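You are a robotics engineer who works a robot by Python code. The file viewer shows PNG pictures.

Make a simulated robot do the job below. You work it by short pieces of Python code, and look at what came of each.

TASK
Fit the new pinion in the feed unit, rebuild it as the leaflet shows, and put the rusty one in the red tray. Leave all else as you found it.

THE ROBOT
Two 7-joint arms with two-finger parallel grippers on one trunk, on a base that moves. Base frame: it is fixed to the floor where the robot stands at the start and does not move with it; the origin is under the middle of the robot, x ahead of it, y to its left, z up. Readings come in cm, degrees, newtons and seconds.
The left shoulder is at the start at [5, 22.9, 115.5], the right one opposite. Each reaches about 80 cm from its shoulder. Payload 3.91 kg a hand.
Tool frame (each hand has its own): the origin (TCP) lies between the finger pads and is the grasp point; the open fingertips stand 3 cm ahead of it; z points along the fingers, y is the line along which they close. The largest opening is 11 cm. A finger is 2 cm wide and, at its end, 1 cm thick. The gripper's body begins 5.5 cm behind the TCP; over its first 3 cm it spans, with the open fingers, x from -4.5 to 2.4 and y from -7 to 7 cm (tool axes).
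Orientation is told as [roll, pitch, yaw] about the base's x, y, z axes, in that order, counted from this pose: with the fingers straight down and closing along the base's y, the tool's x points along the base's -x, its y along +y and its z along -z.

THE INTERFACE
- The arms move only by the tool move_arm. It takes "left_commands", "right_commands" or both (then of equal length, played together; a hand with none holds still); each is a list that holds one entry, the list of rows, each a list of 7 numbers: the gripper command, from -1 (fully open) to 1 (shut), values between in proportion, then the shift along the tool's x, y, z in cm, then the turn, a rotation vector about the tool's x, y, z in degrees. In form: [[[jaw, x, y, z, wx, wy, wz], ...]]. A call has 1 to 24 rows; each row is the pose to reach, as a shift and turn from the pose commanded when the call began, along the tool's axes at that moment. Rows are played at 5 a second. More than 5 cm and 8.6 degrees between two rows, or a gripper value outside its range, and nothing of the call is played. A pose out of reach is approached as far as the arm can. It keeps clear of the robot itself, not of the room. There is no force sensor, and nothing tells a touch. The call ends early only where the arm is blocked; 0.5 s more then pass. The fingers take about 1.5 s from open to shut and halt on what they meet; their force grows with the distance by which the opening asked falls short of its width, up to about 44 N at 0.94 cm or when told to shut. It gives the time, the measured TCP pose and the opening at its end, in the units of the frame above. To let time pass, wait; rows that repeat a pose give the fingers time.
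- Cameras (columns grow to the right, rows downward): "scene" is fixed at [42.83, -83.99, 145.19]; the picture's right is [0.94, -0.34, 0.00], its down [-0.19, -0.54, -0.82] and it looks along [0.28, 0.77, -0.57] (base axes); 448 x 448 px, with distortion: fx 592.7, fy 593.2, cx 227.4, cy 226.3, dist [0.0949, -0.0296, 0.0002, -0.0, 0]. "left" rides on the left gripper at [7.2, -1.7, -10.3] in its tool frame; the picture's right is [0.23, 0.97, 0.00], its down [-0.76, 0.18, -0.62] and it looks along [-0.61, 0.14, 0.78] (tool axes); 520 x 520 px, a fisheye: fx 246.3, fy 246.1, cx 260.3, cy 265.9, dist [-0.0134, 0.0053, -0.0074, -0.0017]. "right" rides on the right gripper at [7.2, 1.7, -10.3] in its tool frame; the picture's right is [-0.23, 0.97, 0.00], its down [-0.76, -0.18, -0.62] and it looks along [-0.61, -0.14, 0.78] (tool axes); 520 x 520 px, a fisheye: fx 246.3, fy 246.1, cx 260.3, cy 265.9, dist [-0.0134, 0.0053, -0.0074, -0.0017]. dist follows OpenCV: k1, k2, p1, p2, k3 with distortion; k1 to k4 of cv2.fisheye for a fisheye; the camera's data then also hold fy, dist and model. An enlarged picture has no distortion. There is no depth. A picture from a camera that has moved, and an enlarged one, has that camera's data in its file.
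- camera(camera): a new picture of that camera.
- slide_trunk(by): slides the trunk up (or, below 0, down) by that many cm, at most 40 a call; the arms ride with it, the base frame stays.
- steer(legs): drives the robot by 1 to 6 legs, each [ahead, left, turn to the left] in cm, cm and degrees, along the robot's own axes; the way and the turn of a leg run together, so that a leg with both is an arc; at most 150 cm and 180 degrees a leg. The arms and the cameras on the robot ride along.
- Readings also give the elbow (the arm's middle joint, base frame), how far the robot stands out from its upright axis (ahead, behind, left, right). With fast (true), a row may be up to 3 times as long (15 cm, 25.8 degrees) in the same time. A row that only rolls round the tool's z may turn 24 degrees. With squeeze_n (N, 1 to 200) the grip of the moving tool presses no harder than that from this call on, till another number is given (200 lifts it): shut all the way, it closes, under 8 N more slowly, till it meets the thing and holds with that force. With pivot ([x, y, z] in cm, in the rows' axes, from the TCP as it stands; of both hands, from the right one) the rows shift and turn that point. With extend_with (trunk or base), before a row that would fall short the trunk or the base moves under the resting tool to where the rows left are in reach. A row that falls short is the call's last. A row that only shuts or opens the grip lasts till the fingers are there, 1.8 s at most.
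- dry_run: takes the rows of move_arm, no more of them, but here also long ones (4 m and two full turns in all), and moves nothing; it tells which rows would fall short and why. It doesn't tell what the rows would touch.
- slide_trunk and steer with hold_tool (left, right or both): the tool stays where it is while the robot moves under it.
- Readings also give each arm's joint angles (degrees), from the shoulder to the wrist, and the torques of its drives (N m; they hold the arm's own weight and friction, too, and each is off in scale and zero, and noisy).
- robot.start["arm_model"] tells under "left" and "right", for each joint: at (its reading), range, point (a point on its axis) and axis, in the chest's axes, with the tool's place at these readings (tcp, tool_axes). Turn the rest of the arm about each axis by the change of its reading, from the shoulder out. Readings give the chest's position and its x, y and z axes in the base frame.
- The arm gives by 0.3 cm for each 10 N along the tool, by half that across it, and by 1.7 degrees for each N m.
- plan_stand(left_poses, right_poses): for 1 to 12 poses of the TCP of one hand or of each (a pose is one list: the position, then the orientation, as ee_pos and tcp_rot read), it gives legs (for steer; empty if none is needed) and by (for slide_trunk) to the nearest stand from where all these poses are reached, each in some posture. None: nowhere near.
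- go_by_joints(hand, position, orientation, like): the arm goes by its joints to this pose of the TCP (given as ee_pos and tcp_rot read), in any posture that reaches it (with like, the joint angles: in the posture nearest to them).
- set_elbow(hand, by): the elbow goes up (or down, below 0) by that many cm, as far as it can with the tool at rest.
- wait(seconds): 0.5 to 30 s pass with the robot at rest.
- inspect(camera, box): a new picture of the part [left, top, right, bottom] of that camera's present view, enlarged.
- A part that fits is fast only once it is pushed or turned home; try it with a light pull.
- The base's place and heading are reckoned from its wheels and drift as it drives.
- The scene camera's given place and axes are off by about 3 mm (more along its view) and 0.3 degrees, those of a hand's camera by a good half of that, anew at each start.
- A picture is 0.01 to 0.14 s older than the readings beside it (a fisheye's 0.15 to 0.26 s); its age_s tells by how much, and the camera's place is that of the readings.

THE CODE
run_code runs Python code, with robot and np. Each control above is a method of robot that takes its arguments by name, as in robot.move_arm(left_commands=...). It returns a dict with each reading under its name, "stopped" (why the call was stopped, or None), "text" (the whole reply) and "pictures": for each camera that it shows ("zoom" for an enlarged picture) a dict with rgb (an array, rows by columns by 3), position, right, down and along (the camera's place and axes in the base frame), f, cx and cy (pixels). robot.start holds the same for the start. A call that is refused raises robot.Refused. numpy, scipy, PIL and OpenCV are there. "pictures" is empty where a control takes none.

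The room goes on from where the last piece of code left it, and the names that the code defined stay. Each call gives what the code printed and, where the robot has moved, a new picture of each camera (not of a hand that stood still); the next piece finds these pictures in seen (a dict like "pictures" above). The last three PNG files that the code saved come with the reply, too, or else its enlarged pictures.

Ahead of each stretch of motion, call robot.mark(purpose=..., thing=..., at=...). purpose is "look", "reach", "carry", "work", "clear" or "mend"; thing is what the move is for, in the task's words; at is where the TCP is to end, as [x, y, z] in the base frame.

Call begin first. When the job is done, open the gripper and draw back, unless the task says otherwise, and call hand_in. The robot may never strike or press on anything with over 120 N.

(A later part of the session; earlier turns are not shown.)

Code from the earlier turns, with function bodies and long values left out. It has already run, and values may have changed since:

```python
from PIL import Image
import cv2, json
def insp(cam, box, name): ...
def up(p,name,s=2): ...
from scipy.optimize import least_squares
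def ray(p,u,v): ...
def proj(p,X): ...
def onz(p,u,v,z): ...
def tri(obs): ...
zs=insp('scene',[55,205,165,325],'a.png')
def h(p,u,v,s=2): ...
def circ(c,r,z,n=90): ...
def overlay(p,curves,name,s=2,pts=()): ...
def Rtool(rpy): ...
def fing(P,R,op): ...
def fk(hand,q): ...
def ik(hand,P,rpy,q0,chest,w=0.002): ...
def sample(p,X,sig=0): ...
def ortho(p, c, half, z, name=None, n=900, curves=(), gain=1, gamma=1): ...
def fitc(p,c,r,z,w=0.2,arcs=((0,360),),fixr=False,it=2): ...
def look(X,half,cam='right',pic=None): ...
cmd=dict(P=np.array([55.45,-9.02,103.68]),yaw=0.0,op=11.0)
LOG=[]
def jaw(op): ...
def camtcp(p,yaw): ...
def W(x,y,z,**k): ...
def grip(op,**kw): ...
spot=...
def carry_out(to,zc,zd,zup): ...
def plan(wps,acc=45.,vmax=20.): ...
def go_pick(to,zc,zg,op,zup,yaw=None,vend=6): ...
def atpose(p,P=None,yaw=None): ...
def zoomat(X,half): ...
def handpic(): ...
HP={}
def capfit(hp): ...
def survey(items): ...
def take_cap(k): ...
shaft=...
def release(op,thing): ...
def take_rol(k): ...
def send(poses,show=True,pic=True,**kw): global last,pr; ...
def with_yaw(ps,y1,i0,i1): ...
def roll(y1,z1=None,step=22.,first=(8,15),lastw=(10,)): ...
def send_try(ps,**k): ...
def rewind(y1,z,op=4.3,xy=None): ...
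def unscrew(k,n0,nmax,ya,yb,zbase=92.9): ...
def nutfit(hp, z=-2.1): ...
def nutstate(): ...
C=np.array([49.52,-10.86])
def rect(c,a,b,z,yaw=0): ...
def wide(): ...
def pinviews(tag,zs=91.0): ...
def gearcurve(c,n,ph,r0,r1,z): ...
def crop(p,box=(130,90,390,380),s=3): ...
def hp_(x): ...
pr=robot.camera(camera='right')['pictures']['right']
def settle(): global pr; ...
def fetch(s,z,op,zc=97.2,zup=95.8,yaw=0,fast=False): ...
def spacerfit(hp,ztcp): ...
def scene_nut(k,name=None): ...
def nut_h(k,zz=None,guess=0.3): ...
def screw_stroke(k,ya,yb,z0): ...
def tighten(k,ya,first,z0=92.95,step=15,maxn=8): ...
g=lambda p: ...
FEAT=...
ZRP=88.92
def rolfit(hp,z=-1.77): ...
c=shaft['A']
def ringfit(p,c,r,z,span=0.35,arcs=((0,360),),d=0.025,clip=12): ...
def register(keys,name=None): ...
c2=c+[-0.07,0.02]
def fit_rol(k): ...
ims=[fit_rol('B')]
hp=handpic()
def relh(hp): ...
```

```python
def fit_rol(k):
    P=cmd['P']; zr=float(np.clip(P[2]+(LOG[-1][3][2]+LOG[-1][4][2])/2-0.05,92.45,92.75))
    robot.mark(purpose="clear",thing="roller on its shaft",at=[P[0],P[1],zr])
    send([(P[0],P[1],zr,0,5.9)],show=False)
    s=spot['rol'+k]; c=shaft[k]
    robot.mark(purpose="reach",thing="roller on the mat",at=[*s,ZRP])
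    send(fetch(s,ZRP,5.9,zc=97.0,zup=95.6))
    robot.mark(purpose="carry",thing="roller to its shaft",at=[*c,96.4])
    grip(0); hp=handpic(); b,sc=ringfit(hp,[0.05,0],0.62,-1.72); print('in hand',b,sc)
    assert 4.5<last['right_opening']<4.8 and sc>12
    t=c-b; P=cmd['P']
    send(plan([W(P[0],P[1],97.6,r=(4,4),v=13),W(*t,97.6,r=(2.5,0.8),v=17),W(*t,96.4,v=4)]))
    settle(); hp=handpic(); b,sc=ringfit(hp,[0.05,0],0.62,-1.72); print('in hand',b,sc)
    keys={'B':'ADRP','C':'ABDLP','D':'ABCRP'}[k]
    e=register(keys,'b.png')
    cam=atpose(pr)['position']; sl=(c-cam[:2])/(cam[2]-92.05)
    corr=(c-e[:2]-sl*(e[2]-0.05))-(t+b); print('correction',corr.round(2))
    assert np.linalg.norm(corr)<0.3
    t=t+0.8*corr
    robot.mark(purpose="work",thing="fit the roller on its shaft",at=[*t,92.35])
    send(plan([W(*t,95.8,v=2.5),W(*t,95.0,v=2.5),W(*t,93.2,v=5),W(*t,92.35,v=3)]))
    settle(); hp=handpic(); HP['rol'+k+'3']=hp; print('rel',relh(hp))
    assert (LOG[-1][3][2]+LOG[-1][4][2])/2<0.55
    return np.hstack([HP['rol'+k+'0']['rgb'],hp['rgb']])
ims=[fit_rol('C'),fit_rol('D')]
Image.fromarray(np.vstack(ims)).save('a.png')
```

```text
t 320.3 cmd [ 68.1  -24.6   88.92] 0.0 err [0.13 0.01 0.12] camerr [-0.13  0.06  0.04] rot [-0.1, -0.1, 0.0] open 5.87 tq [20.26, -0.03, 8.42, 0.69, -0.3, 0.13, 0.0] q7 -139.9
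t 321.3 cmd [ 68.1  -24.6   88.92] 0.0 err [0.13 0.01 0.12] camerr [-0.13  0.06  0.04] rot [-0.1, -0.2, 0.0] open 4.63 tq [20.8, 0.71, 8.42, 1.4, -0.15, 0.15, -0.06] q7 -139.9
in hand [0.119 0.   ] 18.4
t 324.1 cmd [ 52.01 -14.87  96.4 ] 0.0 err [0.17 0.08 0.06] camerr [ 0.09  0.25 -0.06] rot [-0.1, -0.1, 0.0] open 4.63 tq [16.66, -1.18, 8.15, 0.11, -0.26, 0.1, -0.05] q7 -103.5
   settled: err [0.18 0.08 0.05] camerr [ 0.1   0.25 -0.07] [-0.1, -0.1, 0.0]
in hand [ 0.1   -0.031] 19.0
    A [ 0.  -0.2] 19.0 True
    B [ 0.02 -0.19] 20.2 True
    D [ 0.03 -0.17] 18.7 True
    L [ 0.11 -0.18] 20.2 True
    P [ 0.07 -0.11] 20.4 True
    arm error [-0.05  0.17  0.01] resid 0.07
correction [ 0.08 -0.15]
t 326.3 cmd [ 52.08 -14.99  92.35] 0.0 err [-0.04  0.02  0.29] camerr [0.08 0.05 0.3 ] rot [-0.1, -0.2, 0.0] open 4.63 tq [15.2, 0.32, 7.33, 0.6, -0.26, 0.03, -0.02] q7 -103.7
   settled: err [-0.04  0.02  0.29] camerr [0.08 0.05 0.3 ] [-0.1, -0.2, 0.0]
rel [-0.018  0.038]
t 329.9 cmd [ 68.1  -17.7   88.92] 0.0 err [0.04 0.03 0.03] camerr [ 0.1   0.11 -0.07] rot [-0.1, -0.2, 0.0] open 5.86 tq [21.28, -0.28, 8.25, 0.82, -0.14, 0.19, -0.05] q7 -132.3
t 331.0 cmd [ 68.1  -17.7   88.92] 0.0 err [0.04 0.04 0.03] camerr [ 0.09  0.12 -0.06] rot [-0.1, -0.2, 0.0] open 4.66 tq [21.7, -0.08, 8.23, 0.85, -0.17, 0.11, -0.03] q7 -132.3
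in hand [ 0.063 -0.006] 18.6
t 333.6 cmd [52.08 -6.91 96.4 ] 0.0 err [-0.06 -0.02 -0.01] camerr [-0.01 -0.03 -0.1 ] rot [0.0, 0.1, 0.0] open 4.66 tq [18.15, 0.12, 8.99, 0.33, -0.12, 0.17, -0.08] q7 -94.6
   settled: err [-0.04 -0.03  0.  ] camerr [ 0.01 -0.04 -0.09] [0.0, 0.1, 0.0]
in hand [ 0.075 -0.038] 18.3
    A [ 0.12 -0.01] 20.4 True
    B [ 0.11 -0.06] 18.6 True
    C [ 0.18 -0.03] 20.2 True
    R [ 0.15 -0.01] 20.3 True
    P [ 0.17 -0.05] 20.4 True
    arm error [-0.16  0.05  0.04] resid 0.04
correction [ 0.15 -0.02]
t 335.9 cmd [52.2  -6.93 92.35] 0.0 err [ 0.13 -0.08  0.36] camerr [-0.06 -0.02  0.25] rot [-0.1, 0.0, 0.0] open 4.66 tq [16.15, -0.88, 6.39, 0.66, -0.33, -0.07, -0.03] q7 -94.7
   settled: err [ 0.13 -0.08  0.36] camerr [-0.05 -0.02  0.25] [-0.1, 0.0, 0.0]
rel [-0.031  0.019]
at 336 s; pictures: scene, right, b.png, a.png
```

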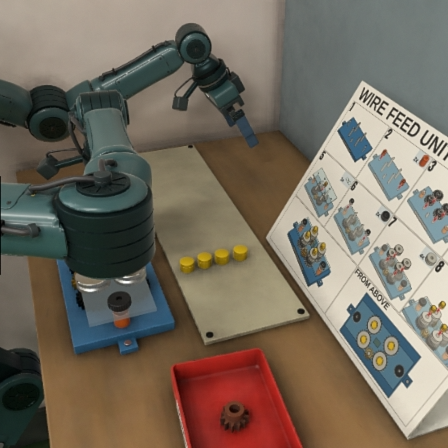

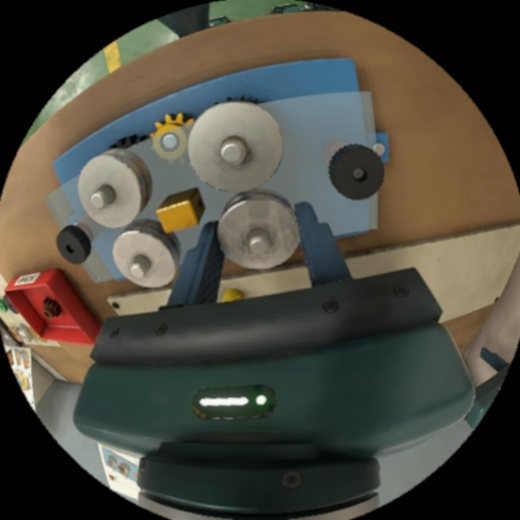

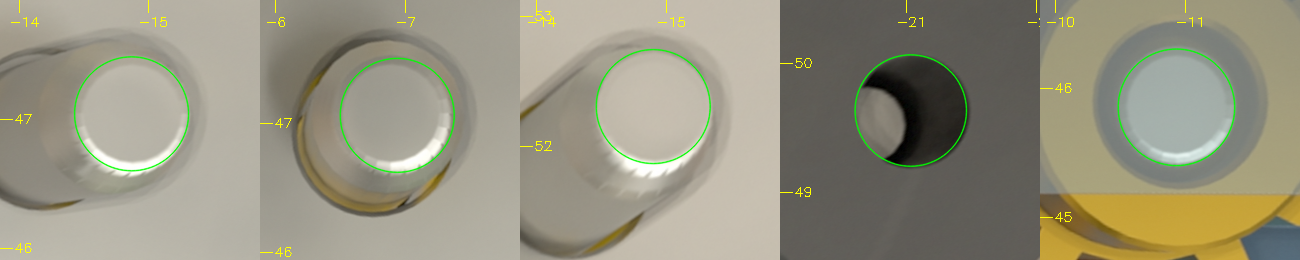

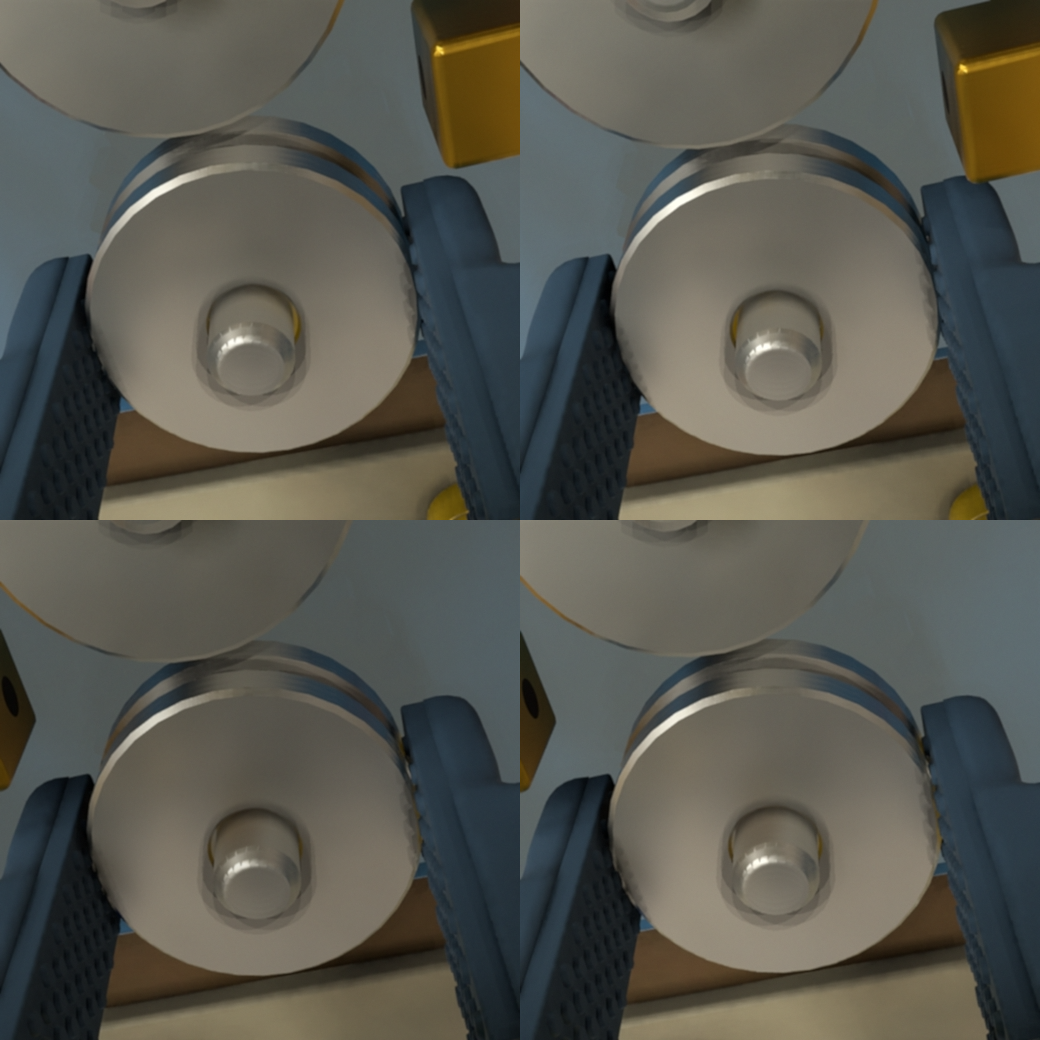

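```python
FEAT['P']=(np.array([45.74,-10.89]),0.45,88.2); FEAT['L']=(np.array([49.57,-0.73]),0.43,90.8)
for k in 'ABCD': FEAT['c'+k]=(shaft[k],1.14,92.55)
ZCP=88.83
def capin(hp,z=-1.85): return ringfit(hp,[0,0],1.14,z,span=0.45,arcs=((-60,60),(120,240)),clip=20)
print('refs',[capin(HP['cap'+k+'0']) for k in 'ABC'])
def register(keys,name=None):
    cam=atpose(pr)['position']; obs=[]; tiles=[]
    for k in keys:
        c_,r_,z_=FEAT[k]; q=zoomat([*c_,z_],r_+0.8)
        f=ringfit(q,c_,r_,z_); ok=f[1]>13
        print('   ',k,(f[0]-c_).round(2),f[1],ok)
        tiles.append(ortho(q,c_,r_+0.6,z_,n=260,curves=[circ(f[0],r_,0)],gamma=0.7))
        if ok: obs.append((f[0]-c_,(c_-cam[:2])/(cam[2]-z_)))
    if name: Image.fromarray(np.hstack(tiles)).save(name)
    s=least_squares(lambda e:np.r_[np.concatenate([d+e[:2]+sl*e[2] for d,sl in obs]),0.25*(e[2]-0.05)],np.zeros(3),loss='soft_l1',f_scale=0.04)
    print('    arm error',s.x.round(2),'resid',abs(s.fun).max().round(2)); return s.x
def fetch_cap(k,keys):
    s=spot['cap'+k]; c=shaft[k]
    robot.mark(purpose="reach",thing="yellow cap on the mat",at=[*s,ZCP])
    send(fetch(s,ZCP,3.7,zc=97.5,zup=96.2))
    robot.mark(purpose="carry",thing="yellow cap to its shaft",at=[*c,96.2])
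    grip(0); hp=handpic(); b,sc=capin(hp); print('in hand',b,sc)
    assert 2.05<last['right_opening']<2.3
    t=c-[b[0],0]; P=cmd['P']
    send(plan([W(P[0],P[1],97.5,r=(4,3),v=13),W(*t,97.5,r=(2.5,0.8),v=17),W(*t,96.2,v=4)]))
    settle(); hp=handpic(); b,sc=capin(hp); print('in hand',b,sc); HP['cap'+k+'2']=hp
    e=register(keys,'b.png')
    cam=atpose(pr)['position']; sl=(c-cam[:2])/(cam[2]-92.05)
    tgt=c-e[:2]-sl*(e[2]-0.05)
    corr=tgt-(t+b); print('correction',corr.round(2))
    overlay(hp,[circ(b,1.14,-1.85),(circ(tgt-t,2.3,90.93-96.2),(255,0,0)),(circ(tgt-t,0.56,90.93-96.2),(255,0,0))],'a.png')
    return t,corr
P=cmd['P']
robot.mark(purpose="clear",thing="roller on its shaft",at=[P[0],P[1],92.6])
send([(P[0],P[1],92.6,0,5.9)],show=False)
t,corr=fetch_cap('A',['B','C','D','L','P'])
```

```text
refs [(array([ 0.105, -0.082]), 28.6), (array([ 0.025, -0.1  ]), 30.2), (array([-0.219, -0.075]), 33.0)]
t 339.7 cmd [ 61.7  -11.6   88.83] 0.0 err [ 0.12 -0.13 -0.05] camerr [-0.01 -0.14  0.03] rot [0.0, 0.0, 0.0] open 3.7 tq [19.84, 0.25, 8.28, 1.4, -0.19, 0.15, -0.02] q7 -115.7
t 340.5 cmd [ 61.7  -11.6   88.83] 0.0 err [ 0.11 -0.14 -0.05] camerr [-0.02 -0.15  0.03] rot [0.0, 0.0, 0.0] open 2.19 tq [19.98, -0.27, 8.28, 0.77, -0.18, 0.18, -0.03] q7 -115.7
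in hand [ 0.213 -0.024] 32.6
t 342.8 cmd [ 46.71 -14.85  96.2 ] 0.0 err [ 0.05 -0.03  0.07] camerr [ 0.13 -0.08  0.12] rot [0.0, 0.0, -0.1] open 2.17 tq [14.87, -0.07, 7.12, -0.06, -0.22, 0.11, -0.07] q7 -95.3
   settled: err [ 0.07 -0.03  0.11] camerr [ 0.15 -0.08  0.15] [0.0, 0.0, 0.0]
in hand [ 0.169 -0.012] 30.3
    B [-0.04 -0.11] 20.1 True
    C [-0.09 -0.01] 20.3 True
    D [-0.06 -0.07] 16.7 True
    L [-0.09 -0.19] 20.4 True
    P [ 0.02 -0.01] 20.4 True
    arm error [-0.07  0.02  0.18] resid 0.04
correction [0.04 0.01]
at 343 s; pictures: scene, right, b.png, a.png
```

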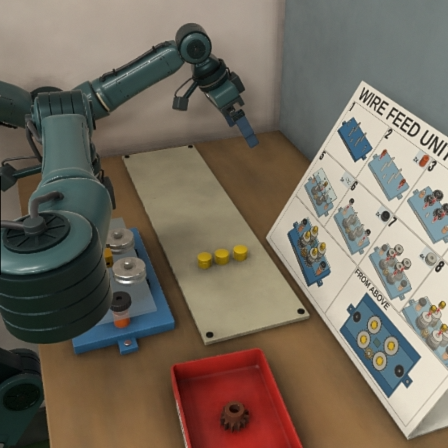

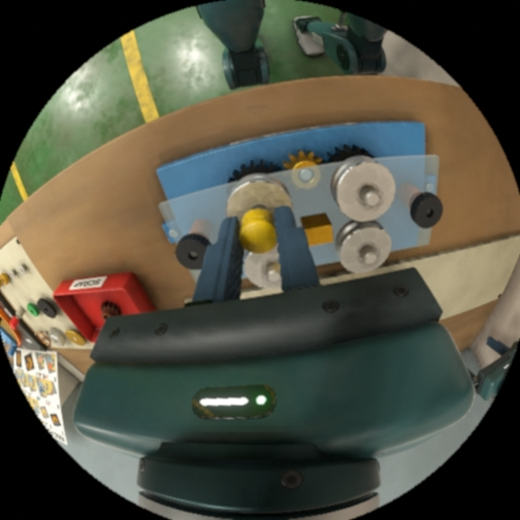

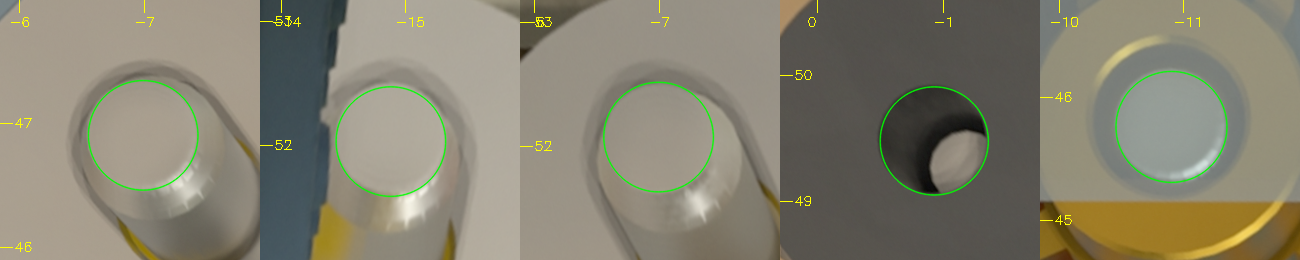

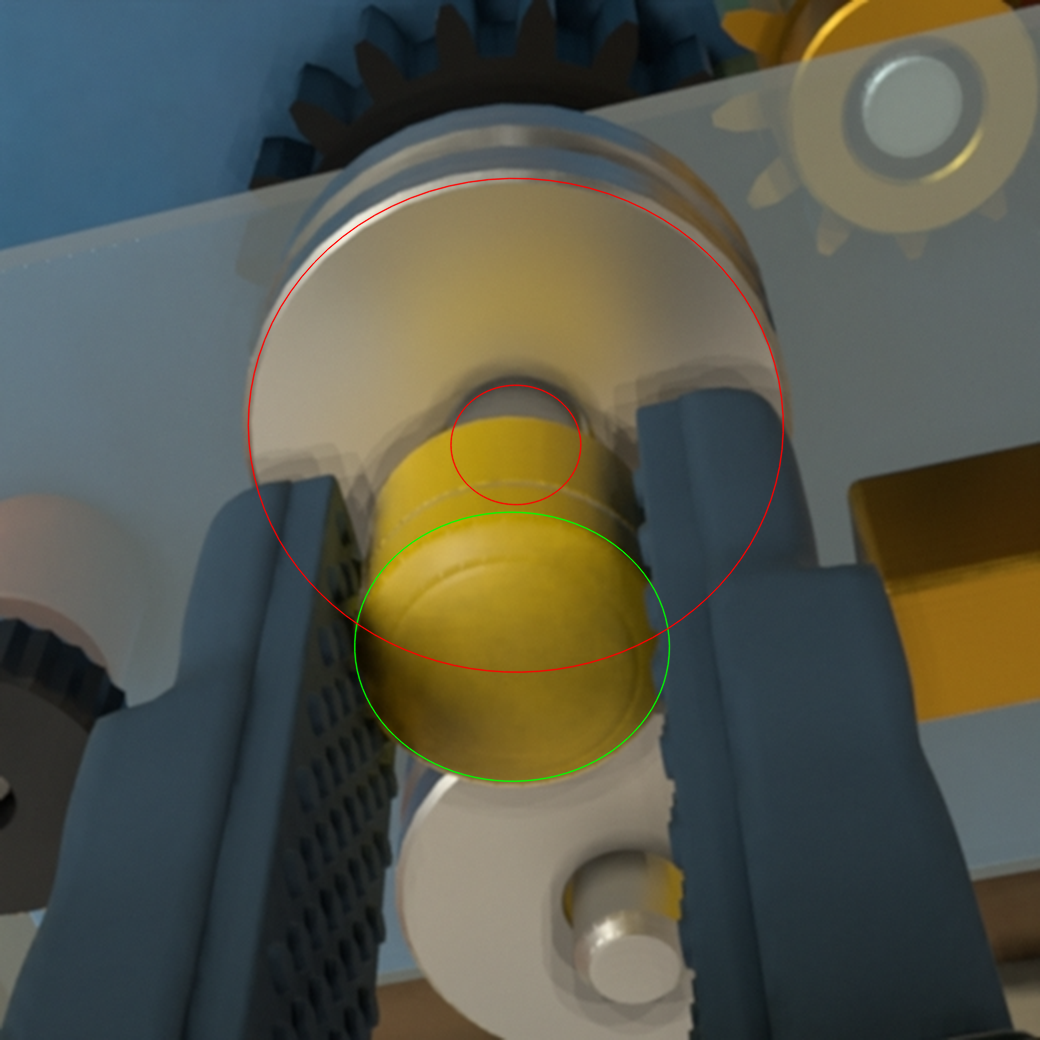

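```python
def zerr(): return (LOG[-1][3][2]+LOG[-1][4][2])/2
def gap(k):
    # height of the hand over the unit, from the pictures
    return register(KEYS[k])
KEYS={'A':['B','C','D','L','P']}
t=t+0.8*corr
robot.mark(purpose="work",thing="press the yellow cap onto its shaft",at=[*t,93.7])
send(plan([W(*t,95.5,v=2.5),W(*t,94.35,v=2)])); print('true z',round(94.35+zerr(),2))
h1=handpic()
if zerr()<0.7:
    send([(*t,94.0,0,0),(*t,93.7,0,0)]); settle(); print('true z',round(93.7+zerr(),2))
h2=handpic(); print(capin(h2))
Image.fromarray(np.hstack([HP['capA0']['rgb'],h1['rgb'],h2['rgb']])).save('a.png')
```

```text
t 344.6 cmd [ 46.74 -14.84  94.35] 0.0 err [ 0.15 -0.15  0.21] camerr [-0.02 -0.01  0.19] rot [0.0, -0.3, 0.0] open 2.17 tq [13.46, -1.64, 5.84, 1.08, 0.46, 0.01, -0.04] q7 -95.1
true z 94.55
t 345.1 cmd [ 46.74 -14.84  93.7 ] 0 err [0.05 0.01 0.7 ] camerr [-0.01 -0.01  0.59] rot [-0.1, -0.4, 0.0] open 2.18 tq [7.69, -2.25, 2.43, 1.34, 0.15, -0.51, -0.01] q7 -95.2
   settled: err [0.06 0.02 0.7 ] camerr [-0.01  0.    0.59] [-0.1, -0.4, 0.0]
true z 94.34
(array([ 0.175, -0.012]), 28.7)
at 346 s; pictures: scene, right, a.png
```

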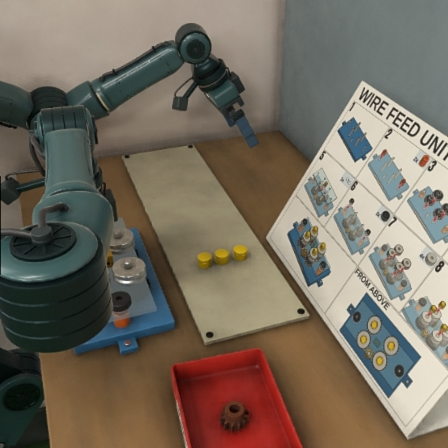

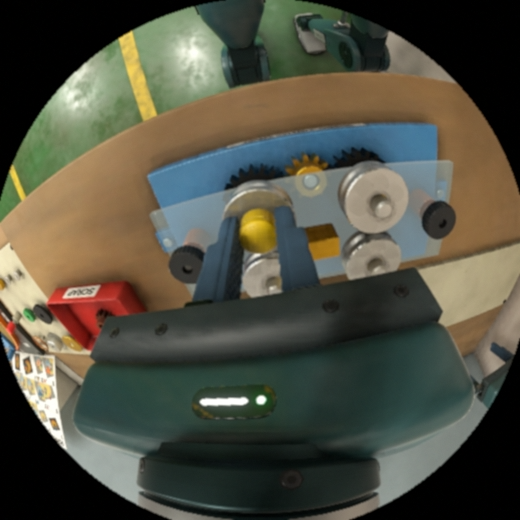

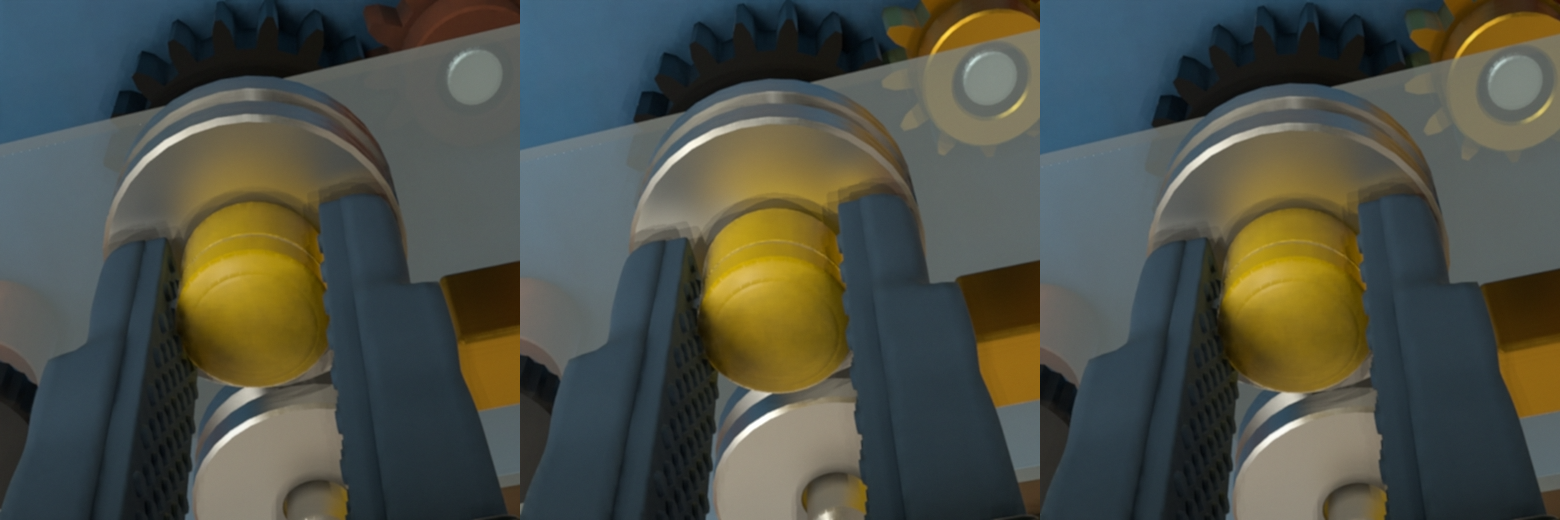

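```python
robot.mark(purpose="work",thing="light pull on the yellow cap",at=[*t,94.55])
send([(*t,94.2,0,0),(*t,94.55,0,0)]); settle(); print('true z',round(94.55+zerr(),2))
h3=handpic()
def shift(a,b,box=(150,85,380,175)):
    x0,y0,x1,y1=box; A=cv2.cvtColor(a['rgb'],cv2.COLOR_RGB2GRAY); B=cv2.cvtColor(b['rgb'],cv2.COLOR_RGB2GRAY)
    r=cv2.matchTemplate(B[y0-40:y1+40,x0-20:x1+20],A[y0:y1,x0:x1],cv2.TM_CCOEFF_NORMED); _,m,_,l=cv2.minMaxLoc(r); return l[0]-20,l[1]-40,round(m,2)
print('roller shift in picture, pressed -> pulled',shift(h2,h3))
Image.fromarray(np.hstack([HP['capA0']['rgb'],h2['rgb'],h3['rgb']])).save('a.png')
```

```text
t 346.2 cmd [ 46.74 -14.84  94.55] 0 err [ 0.07  0.01 -0.15] camerr [-0.03 -0.14 -0.13] rot [-0.1, -0.2, 0.0] open 2.13 tq [15.61, -0.42, 8.19, 1.5, 0.46, 0.15, -0.04] q7 -95.1
   settled: err [ 0.06  0.01 -0.15] camerr [-0.03 -0.14 -0.13] [-0.1, -0.3, 0.0]
true z 94.41
roller shift in picture, pressed -> pulled (0, 0, 1.0)
at 347 s; pictures: scene, a.png
```

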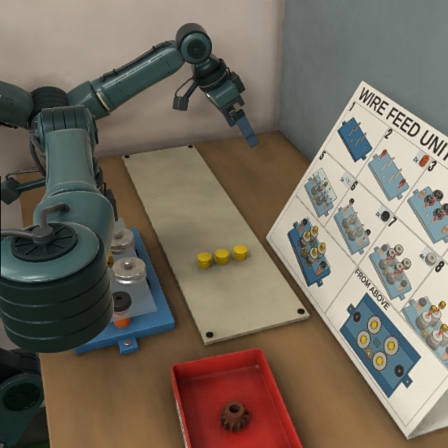

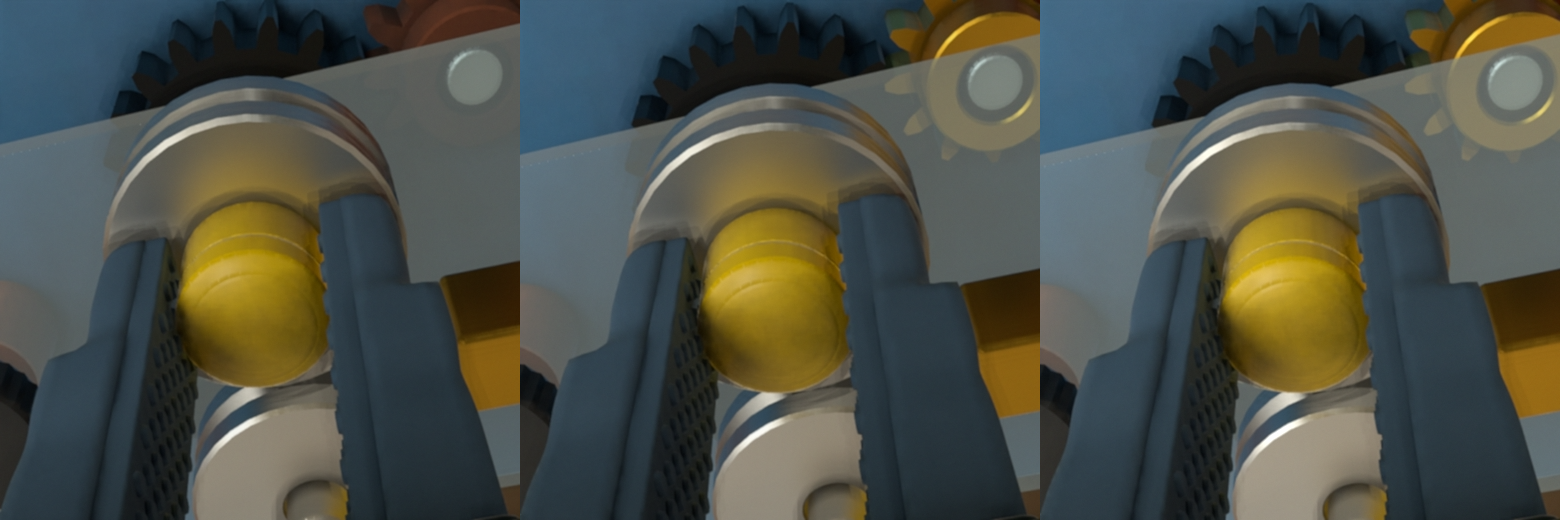

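```python
def let_cap():
    P=cmd['P']
    robot.mark(purpose="clear",thing="yellow cap on its shaft",at=[P[0],P[1],P[2]-0.17])
    send([(P[0],P[1],P[2]-0.17,0,3.7)],show=False)
def press_cap(k,t,corr,ref):
    assert np.linalg.norm(corr)<0.3
    t=t+0.8*corr
    robot.mark(purpose="work",thing="press the yellow cap home",at=[*t,93.7])
    send(plan([W(*t,95.5,v=2.5),W(*t,93.7,v=2)])); settle(); zs_=93.7+zerr(); print('true z',round(zs_,2))
    h2=handpic(); print('in hand',capin(h2))
    Image.fromarray(np.hstack([HP[ref]['rgb'],h2['rgb']])).save('a.png')
    assert zs_<94.55
    zp=float(np.clip(zs_+0.2,94.5,94.65))
    robot.mark(purpose="work",thing="light pull on the yellow cap",at=[*t,zp])
    send([(*t,94.2,0,0),(*t,zp,0,0)]); settle(); print('pull: z err',round(zerr(),2))
    h3=handpic(); print('roller shift in picture, pressed -> pulled',shift(h2,h3))
    Image.fromarray(np.hstack([HP[ref]['rgb'],h2['rgb'],h3['rgb']])).save('a.png')
let_cap()
t,corr=fetch_cap('B',['cA','C','D','R','P'])
press_cap('B',t,corr,'capB0')
```

```text
t 350.2 cmd [ 64.8  -11.6   88.83] 0.0 err [0.1  0.01 0.2 ] camerr [0.02 0.   0.13] rot [-0.1, -0.2, 0.0] open 3.69 tq [21.39, -0.53, 8.53, 1.11, -0.24, 0.07, -0.03] q7 -120.8
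t 351.0 cmd [ 64.8  -11.6   88.83] 0.0 err [0.1  0.01 0.23] camerr [0.02 0.   0.16] rot [-0.1, -0.2, 0.0] open 2.18 tq [20.95, -0.02, 8.34, 1.19, -0.1, 0.15, -0.03] q7 -120.8
in hand [-0.05   0.006] 31.1
t 353.6 cmd [47.   -6.88 96.2 ] 0.0 err [ 0.1  -0.09  0.07] camerr [ 0.1  -0.09 -0.05] rot [-0.1, -0.2, 0.1] open 2.2 tq [15.81, 0.03, 7.09, -0.06, -0.25, 0.08, -0.09] q7 -85.2
   settled: err [ 0.13 -0.09  0.06] camerr [ 0.13 -0.08 -0.05] [-0.1, -0.2, 0.0]
in hand [-0.1   -0.012] 27.7
    cA [ 0.   -0.08] 20.4 True
    C [0.   0.01] 20.2 True
    D [-0.02 -0.01] 20.3 True
    R [-0.02  0.01] 20.3 True
    P [ 0.03 -0.04] 20.4 True
    arm error [-0.02  0.04  0.04] resid 0.06
correction [ 0.08 -0.03]
t 355.7 cmd [47.06 -6.9  93.7 ] 0.0 err [0.04 0.06 0.8 ] camerr [ 0.04 -0.02  0.84] rot [0.0, -0.3, 0.0] open 2.2 tq [9.54, -1.98, 2.32, -0.16, -0.5, -0.48, -0.1] q7 -85.3
   settled: err [0.04 0.06 0.8 ] camerr [ 0.04 -0.01  0.84] [0.0, -0.3, 0.0]
true z 94.52
in hand (array([-0.1  , -0.012]), 29.8)
t 356.8 cmd [47.06 -6.9  94.65] 0 err [ 0.05  0.06 -0.15] camerr [-0.    0.1  -0.12] rot [0.0, -0.2, 0.0] open 2.2 tq [18.99, 0.81, 9.85, -0.61, -0.4, 0.36, -0.11] q7 -85.2
   settled: err [ 0.05  0.06 -0.15] camerr [-0.    0.09 -0.12] [0.0, -0.2, 0.0]
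pull: z err -0.14
roller shift in picture, pressed -> pulled (0, 0, 1.0)
at 357 s; pictures: scene, right, b.png, a.png
```

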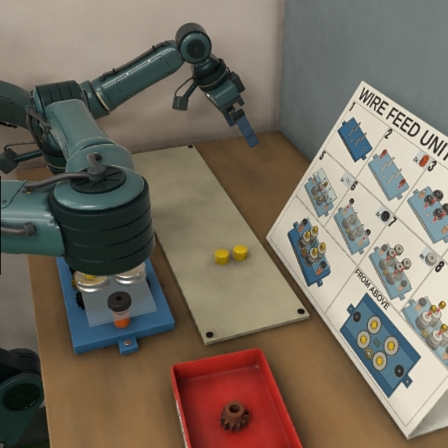

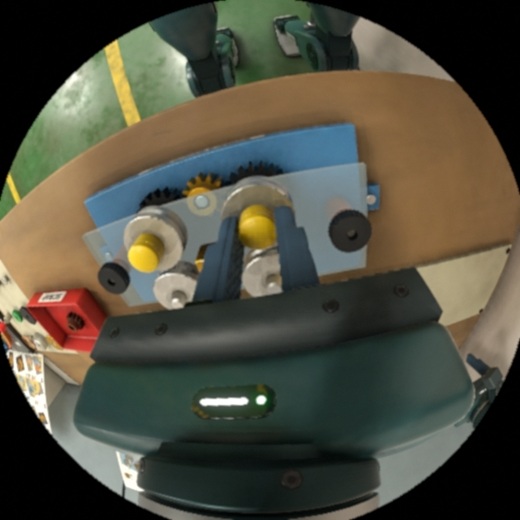

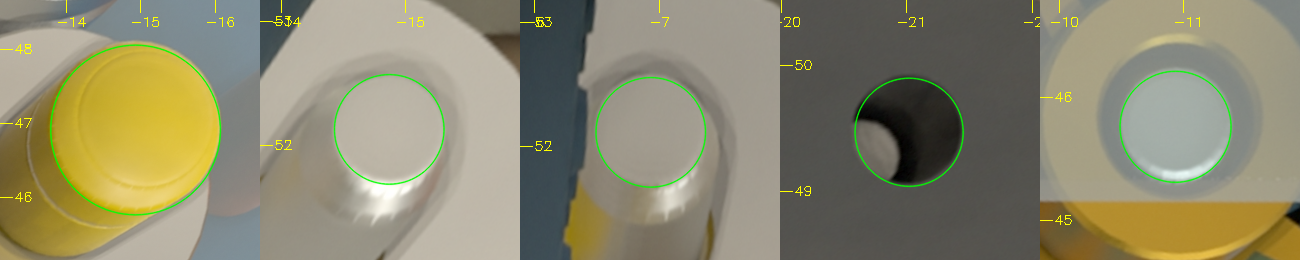

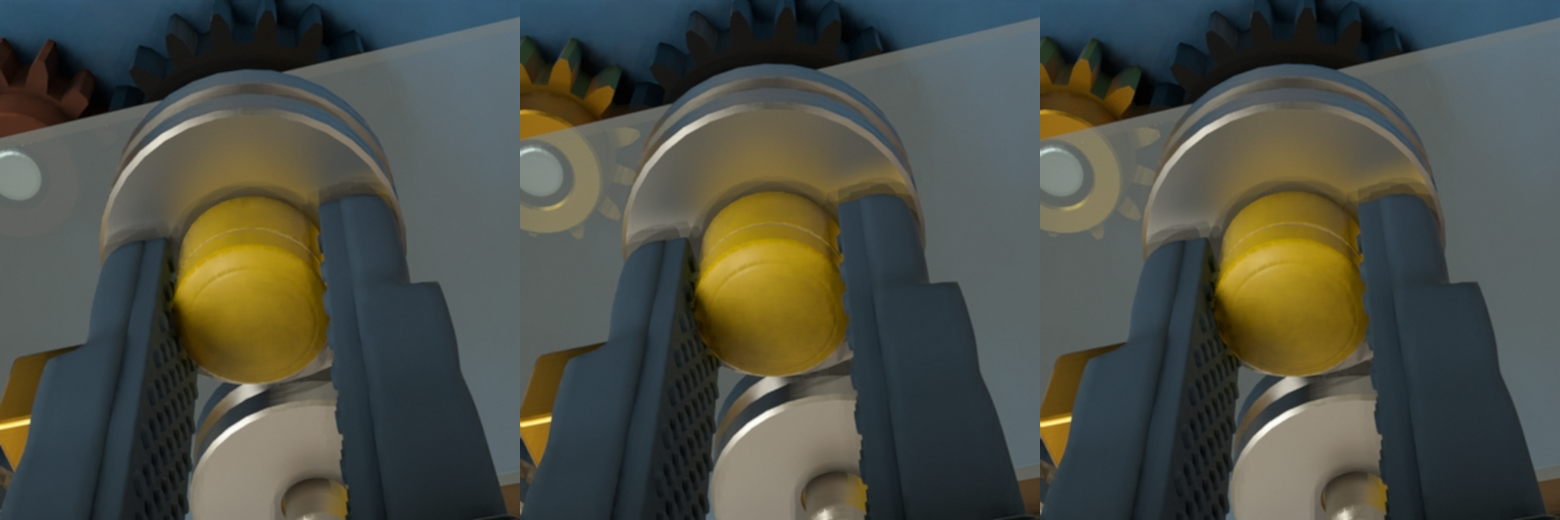

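```python
def press_cap(k,t,corr,ref):
    assert np.linalg.norm(corr)<0.3
    t=t+0.8*corr
    robot.mark(purpose="work",thing="press the yellow cap home",at=[*t,93.7])
    send(plan([W(*t,95.5,v=2.5),W(*t,93.7,v=2)])); settle(); zs_=93.7+zerr(); print('true z',round(zs_,2))
    h2=handpic(); print('in hand',capin(h2))
    Image.fromarray(np.hstack([HP[ref]['rgb'],h2['rgb']])).save('a.png')
    assert zs_<94.68
    zp=float(np.clip(zs_+0.17,94.5,94.8))
    robot.mark(purpose="work",thing="light pull on the yellow cap",at=[*t,zp])
    send([(*t,94.2,0,0),(*t,zp,0,0)]); settle(); print('pull: z err',round(zerr(),2))
    h3=handpic(); print('roller shift in picture, pressed -> pulled',shift(h2,h3))
    Image.fromarray(np.hstack([HP[ref]['rgb'],h2['rgb'],h3['rgb']])).save('a.png')
let_cap()
t,corr=fetch_cap('C',['cA','cB','D','R','L','P'])
press_cap('C',t,corr,'capC0')
```

```text
t 360.9 cmd [ 67.9  -11.6   88.83] 0.0 err [ 0.05 -0.12 -0.03] camerr [0.04 0.03 0.1 ] rot [0.0, -0.2, 0.1] open 3.65 tq [21.86, -0.44, 8.29, 1.14, -0.19, 0.12, 0.01] q7 -126.5
t 361.7 cmd [ 67.9  -11.6   88.83] 0.0 err [ 0.04 -0.11 -0.03] camerr [0.02 0.04 0.11] rot [0.0, -0.2, 0.1] open 2.2 tq [22.07, -0.45, 8.37, 0.85, -0.2, 0.18, -0.04] q7 -126.4
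in hand [-0.106  0.006] 32.0
t 364.3 cmd [ 52.24 -14.87  96.2 ] 0.0 err [0.17 0.06 0.07] camerr [ 0.01  0.11 -0.06] rot [0.0, -0.2, 0.0] open 2.17 tq [16.12, -0.36, 7.39, 0.58, -0.21, 0.15, -0.07] q7 -103.9
   settled: err [0.18 0.06 0.06] camerr [ 0.03  0.11 -0.06] [0.0, -0.2, 0.0]
in hand [-0.082 -0.006] 31.0
    cA [-0.01 -0.16] 20.4 True
    cB [-0.01 -0.13] 20.4 True
    D [ 0.03 -0.15] 18.7 True
    R [ 0.03 -0.16] 20.0 True
    L [ 0.01 -0.18] 19.9 True
    P [ 0.   -0.11] 20.4 True
    arm error [-0.01  0.15 -0.01] resid 0.04
correction [ 0.01 -0.15]
t 366.4 cmd [ 52.24 -14.99  93.7 ] 0.0 err [0.22 0.08 0.74] camerr [0.13 0.1  0.71] rot [0.0, -0.3, 0.0] open 2.17 tq [9.26, -0.8, 3.04, 0.94, -0.3, -0.31, 0.0] q7 -104.3
   settled: err [0.22 0.08 0.74] camerr [0.12 0.1  0.71] [0.0, -0.3, 0.0]
true z 94.42
in hand (array([-0.144, -0.006]), 32.7)
t 367.5 cmd [ 52.24 -14.99  94.6 ] 0 err [ 0.22  0.07 -0.16] camerr [ 0.13  0.08 -0.17] rot [0.1, -0.3, 0.0] open 2.17 tq [18.14, 0.86, 8.79, 2.22, 0.71, 0.75, -0.03] q7 -104.1
   settled: err [ 0.22  0.07 -0.16] camerr [ 0.13  0.08 -0.19] [0.1, -0.3, 0.0]
pull: z err -0.16
roller shift in picture, pressed -> pulled (0, 0, 1.0)
at 368 s; pictures: scene, right, b.png, a.png
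```

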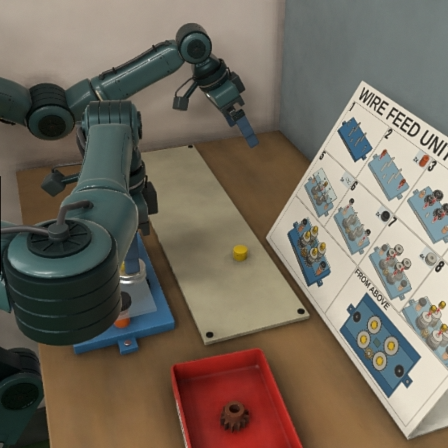

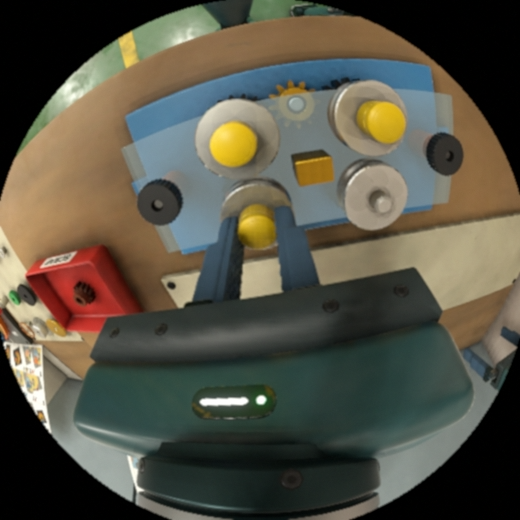

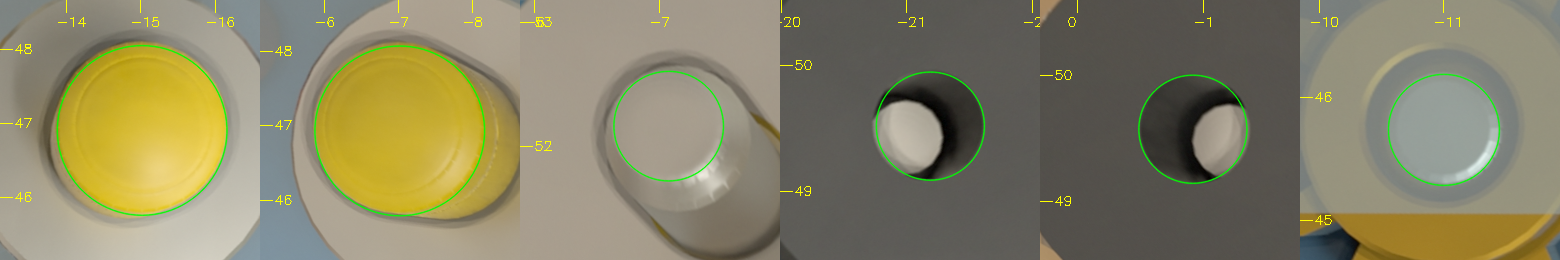

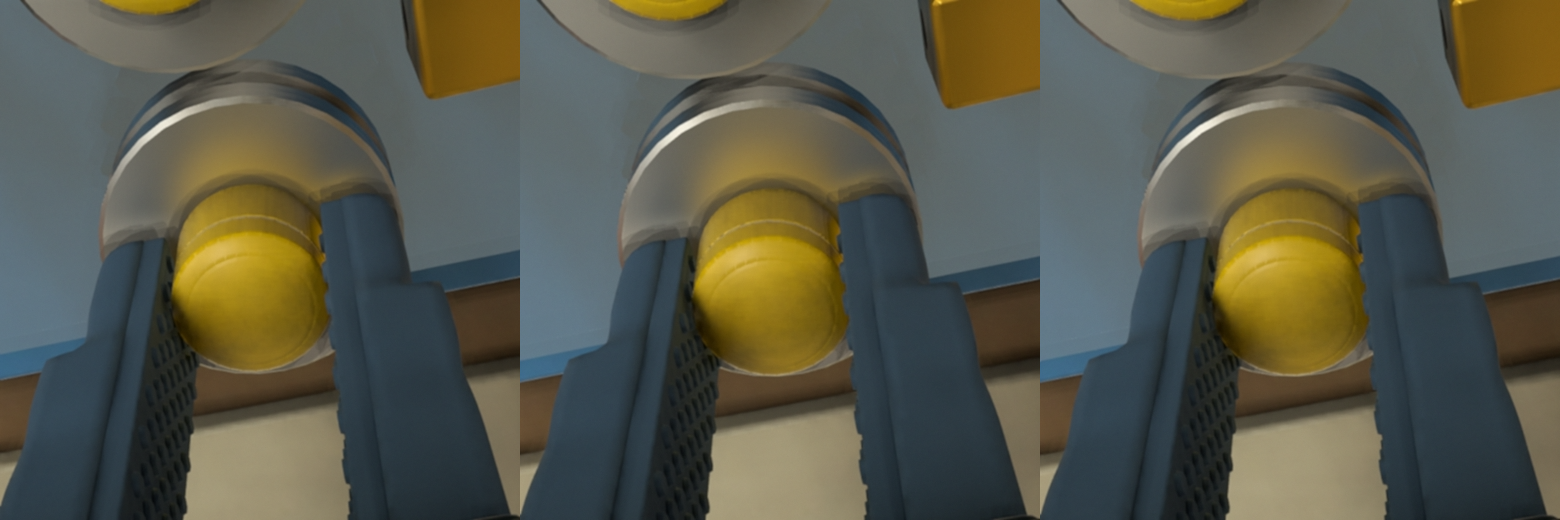

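```python
let_cap()
t,corr=fetch_cap('D',['cA','cB','cC','R','L','P'])
press_cap('D',t,corr,'capC0')
```

```text
t 371.5 cmd [ 71.   -11.6   88.83] 0.0 err [0.08 0.05 0.05] camerr [0.14 0.   0.05] rot [0.1, -0.3, 0.0] open 3.69 tq [22.45, -0.66, 7.82, 0.6, -0.06, 0.15, -0.09] q7 -132.7
t 372.0 cmd [ 71.   -11.6   88.83] 0.0 err [0.09 0.06 0.04] camerr [0.15 0.01 0.04] rot [0.1, -0.3, 0.0] open 2.18 tq [23.24, -0.45, 7.41, 1.25, -0.16, 0.17, -0.01] q7 -132.7
in hand [-0.082  0.006] 31.0
t 374.6 cmd [52.22 -6.92 96.2 ] 0.0 err [-0.08 -0.08  0.06] camerr [-0.05 -0.04  0.04] rot [-0.1, 0.1, -0.1] open 2.18 tq [17.25, 0.28, 8.04, 0.36, -0.25, 0.12, -0.07] q7 -94.7
   settled: err [-0.06 -0.1   0.06] camerr [-0.03 -0.06  0.05] [-0.1, 0.1, -0.1]
in hand [-0.082 -0.012] 28.7
    cA [0.12 0.06] 20.4 True
    cB [0.11 0.  ] 20.4 True
    cC [0.08 0.07] 20.4 True
    R [0.12 0.22] 20.0 True
    L [ 0.12 -0.03] 16.1 True
    P [0.14 0.04] 20.4 True
    arm error [-0.14  0.    0.13] resid 0.1
correction [0.11 0.02]
t 376.8 cmd [52.31 -6.91 93.7 ] 0.0 err [ 0.21 -0.03  0.78] camerr [ 0.09 -0.    0.63] rot [0.0, -0.2, 0.0] open 2.18 tq [10.97, -0.74, 2.13, 0.92, -0.29, -0.24, 0.0] q7 -95.2
   settled: err [ 0.21 -0.03  0.78] camerr [ 0.09 -0.    0.63] [0.0, -0.2, 0.0]
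true z 94.4
in hand (array([-0.137,  0.006]), 31.7)
t 377.9 cmd [52.31 -6.91 94.58] 0 err [ 0.21 -0.03 -0.09] camerr [ 0.1   0.01 -0.25] rot [0.0, -0.2, -0.1] open 2.18 tq [17.86, -0.64, 8.0, 1.96, 0.44, 0.19, -0.02] q7 -94.9
   settled: err [ 0.21 -0.03 -0.09] camerr [ 0.1   0.01 -0.25] [0.0, -0.2, -0.1]
pull: z err -0.17
roller shift in picture, pressed -> pulled (0, 0, 1.0)
at 378 s; pictures: scene, right, b.png, a.png
```

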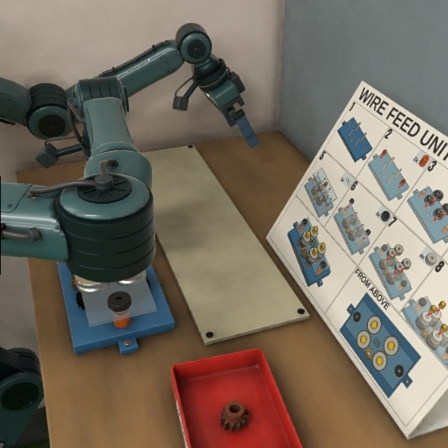

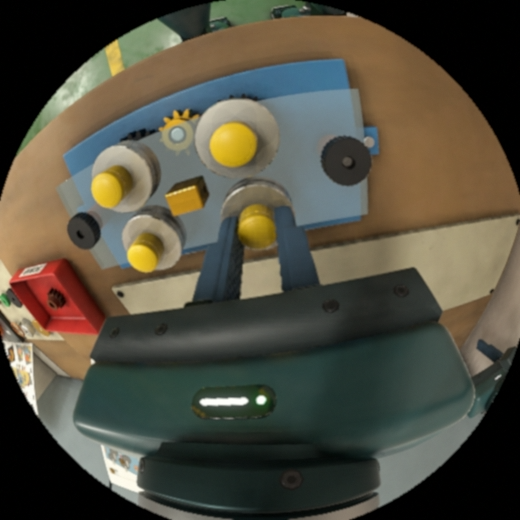

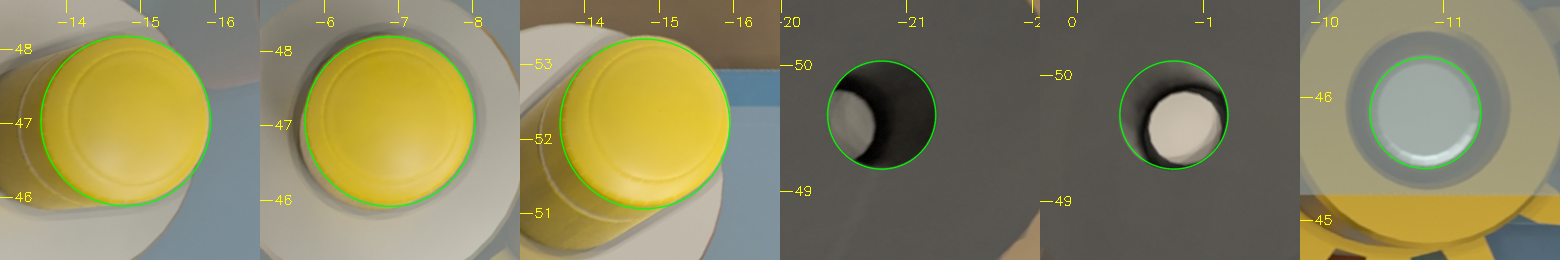

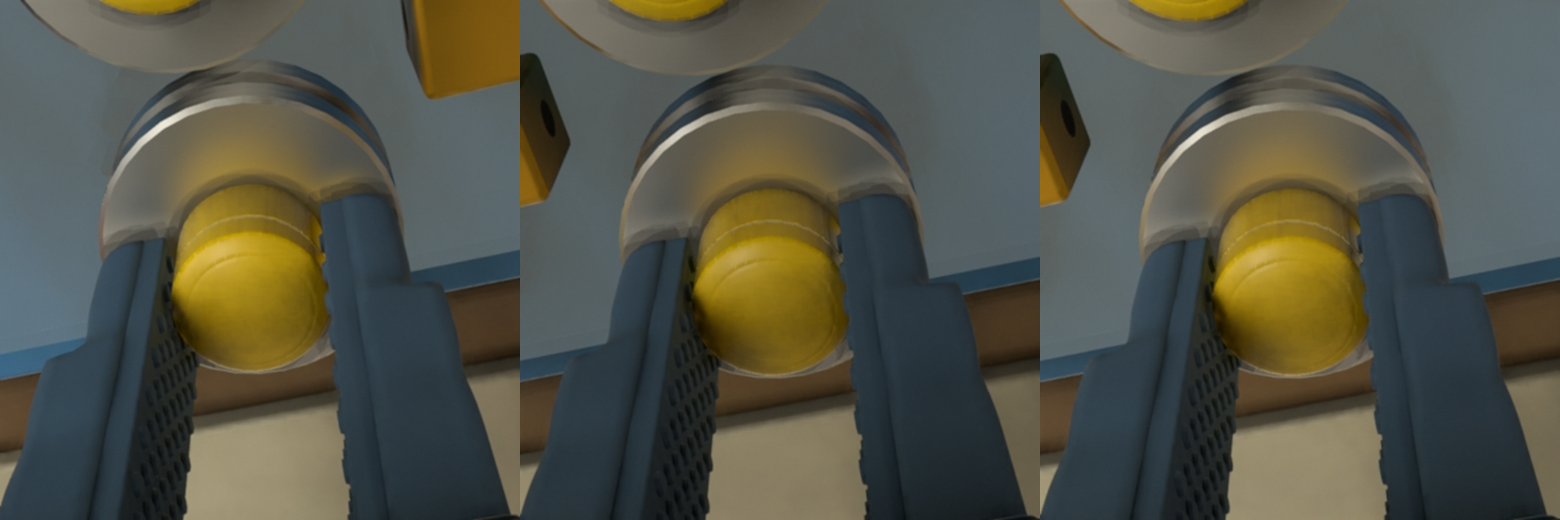

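```python
let_cap()
P=cmd['P']
robot.mark(purpose="clear",thing="feed unit",at=[55.4,-9.0,106.0])
send(plan([W(P[0],P[1],98.0,r=(1.2,3),v=10,op=4.5),W(55.4,-9.0,106.0,op=11,v=10)]))
settle(); print(last['text'])
zn=insp('scene',[55,205,165,325],'a.png')
zn2=insp('scene',[45,195,185,365],'a.png')
Image.fromarray(np.hstack([zs['rgb'],zn['rgb']])).resize((1792,896),Image.LANCZOS).save('a.png')
a=zs['rgb'].astype(float).mean(2); b=zn['rgb'].astype(float).mean(2)
Image.fromarray(np.stack([hp_(a),hp_(b),hp_(b)],-1).astype(np.uint8)).resize((1120,1120),Image.LANCZOS).save('b.png')
q=zoomat([*C,89],9); ortho(q,C,13,89.15,'c.png')
print('nuts',nut_h('L'),nut_h('R'))
register(['cA','cB','cC','cD','R','L','P'])
```

```text
t 381.5 cmd [ 55.4  -9.  106. ] 0.0 err [-0.09 -0.16  0.  ] camerr [-0.08 -0.04  0.09] rot [0.4, 0.0, 0.0] open 10.99 tq [18.59, -0.76, 7.91, -0.58, -0.22, 0.15, -0.02] q7 -102.6
   settled: err [-0.09 -0.15 -0.01] camerr [-0.09 -0.03  0.08] [0.4, 0.0, 0.0]
clock: 381.5
left_ee_pos: [83.02, 22.08, 93.11]
left_tcp_rot: [-3.6, -27.0, 1.4]
left_opening: 11.01
left_joint angles: [56.1, 7.2, -12.6, 60.9, 15.2, -87.9, 8.5]
left_joint torques: [16.61, 1.14, 0.11, 5.17, -0.11, 0.39, -0.05]
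left_elbow: [46.59, 26.34, 99.25]
right_ee_pos: [55.31, -9.16, 106.0]
right_tcp_rot: [0.4, 0.0, 0.0]
right_opening: 10.99
right_joint angles: [98.5, 31.6, -80.7, 107.3, -78.8, 100.6, -102.6]
right_joint torques: [18.59, -0.76, 7.91, -0.58, -0.22, 0.15, -0.02]
right_elbow: [47.23, -37.4, 119.17]
right joints allow a turn about the tool's z of: [280.0, -70.0]
trunk travel left (down, up): [-36.6, 13.7]
robot x, y, heading: [14.83, 0.01, -0.0]
stands out: [70.3, 29.5, 31.9, 43.5]
chest position: [14.99, -0.04, 114.63]
chest axes: [[1.0, -0.0004, 0.0], [0.0004, 1.0, 0.0], [0.0, 0.0, 1.0]]
nuts (np.float64(0.695), np.float64(3.4)) (np.float64(-0.01), np.float64(11.8))
    cA [ 0.16 -0.13] 20.4 True
    cB [ 0.16 -0.07] 20.4 True
    cC [ 0.19 -0.12] 20.4 True
    cD [ 0.21 -0.06] 20.4 True
    R [ 0.23 -0.1 ] 20.2 True
    L [ 0.22 -0.07] 17.9 True
    P [ 0.15 -0.09] 20.4 True
    arm error [-0.18  0.08 -0.08] resid 0.04
at 382 s; pictures: scene, right, a.png, b.png, c.png
```

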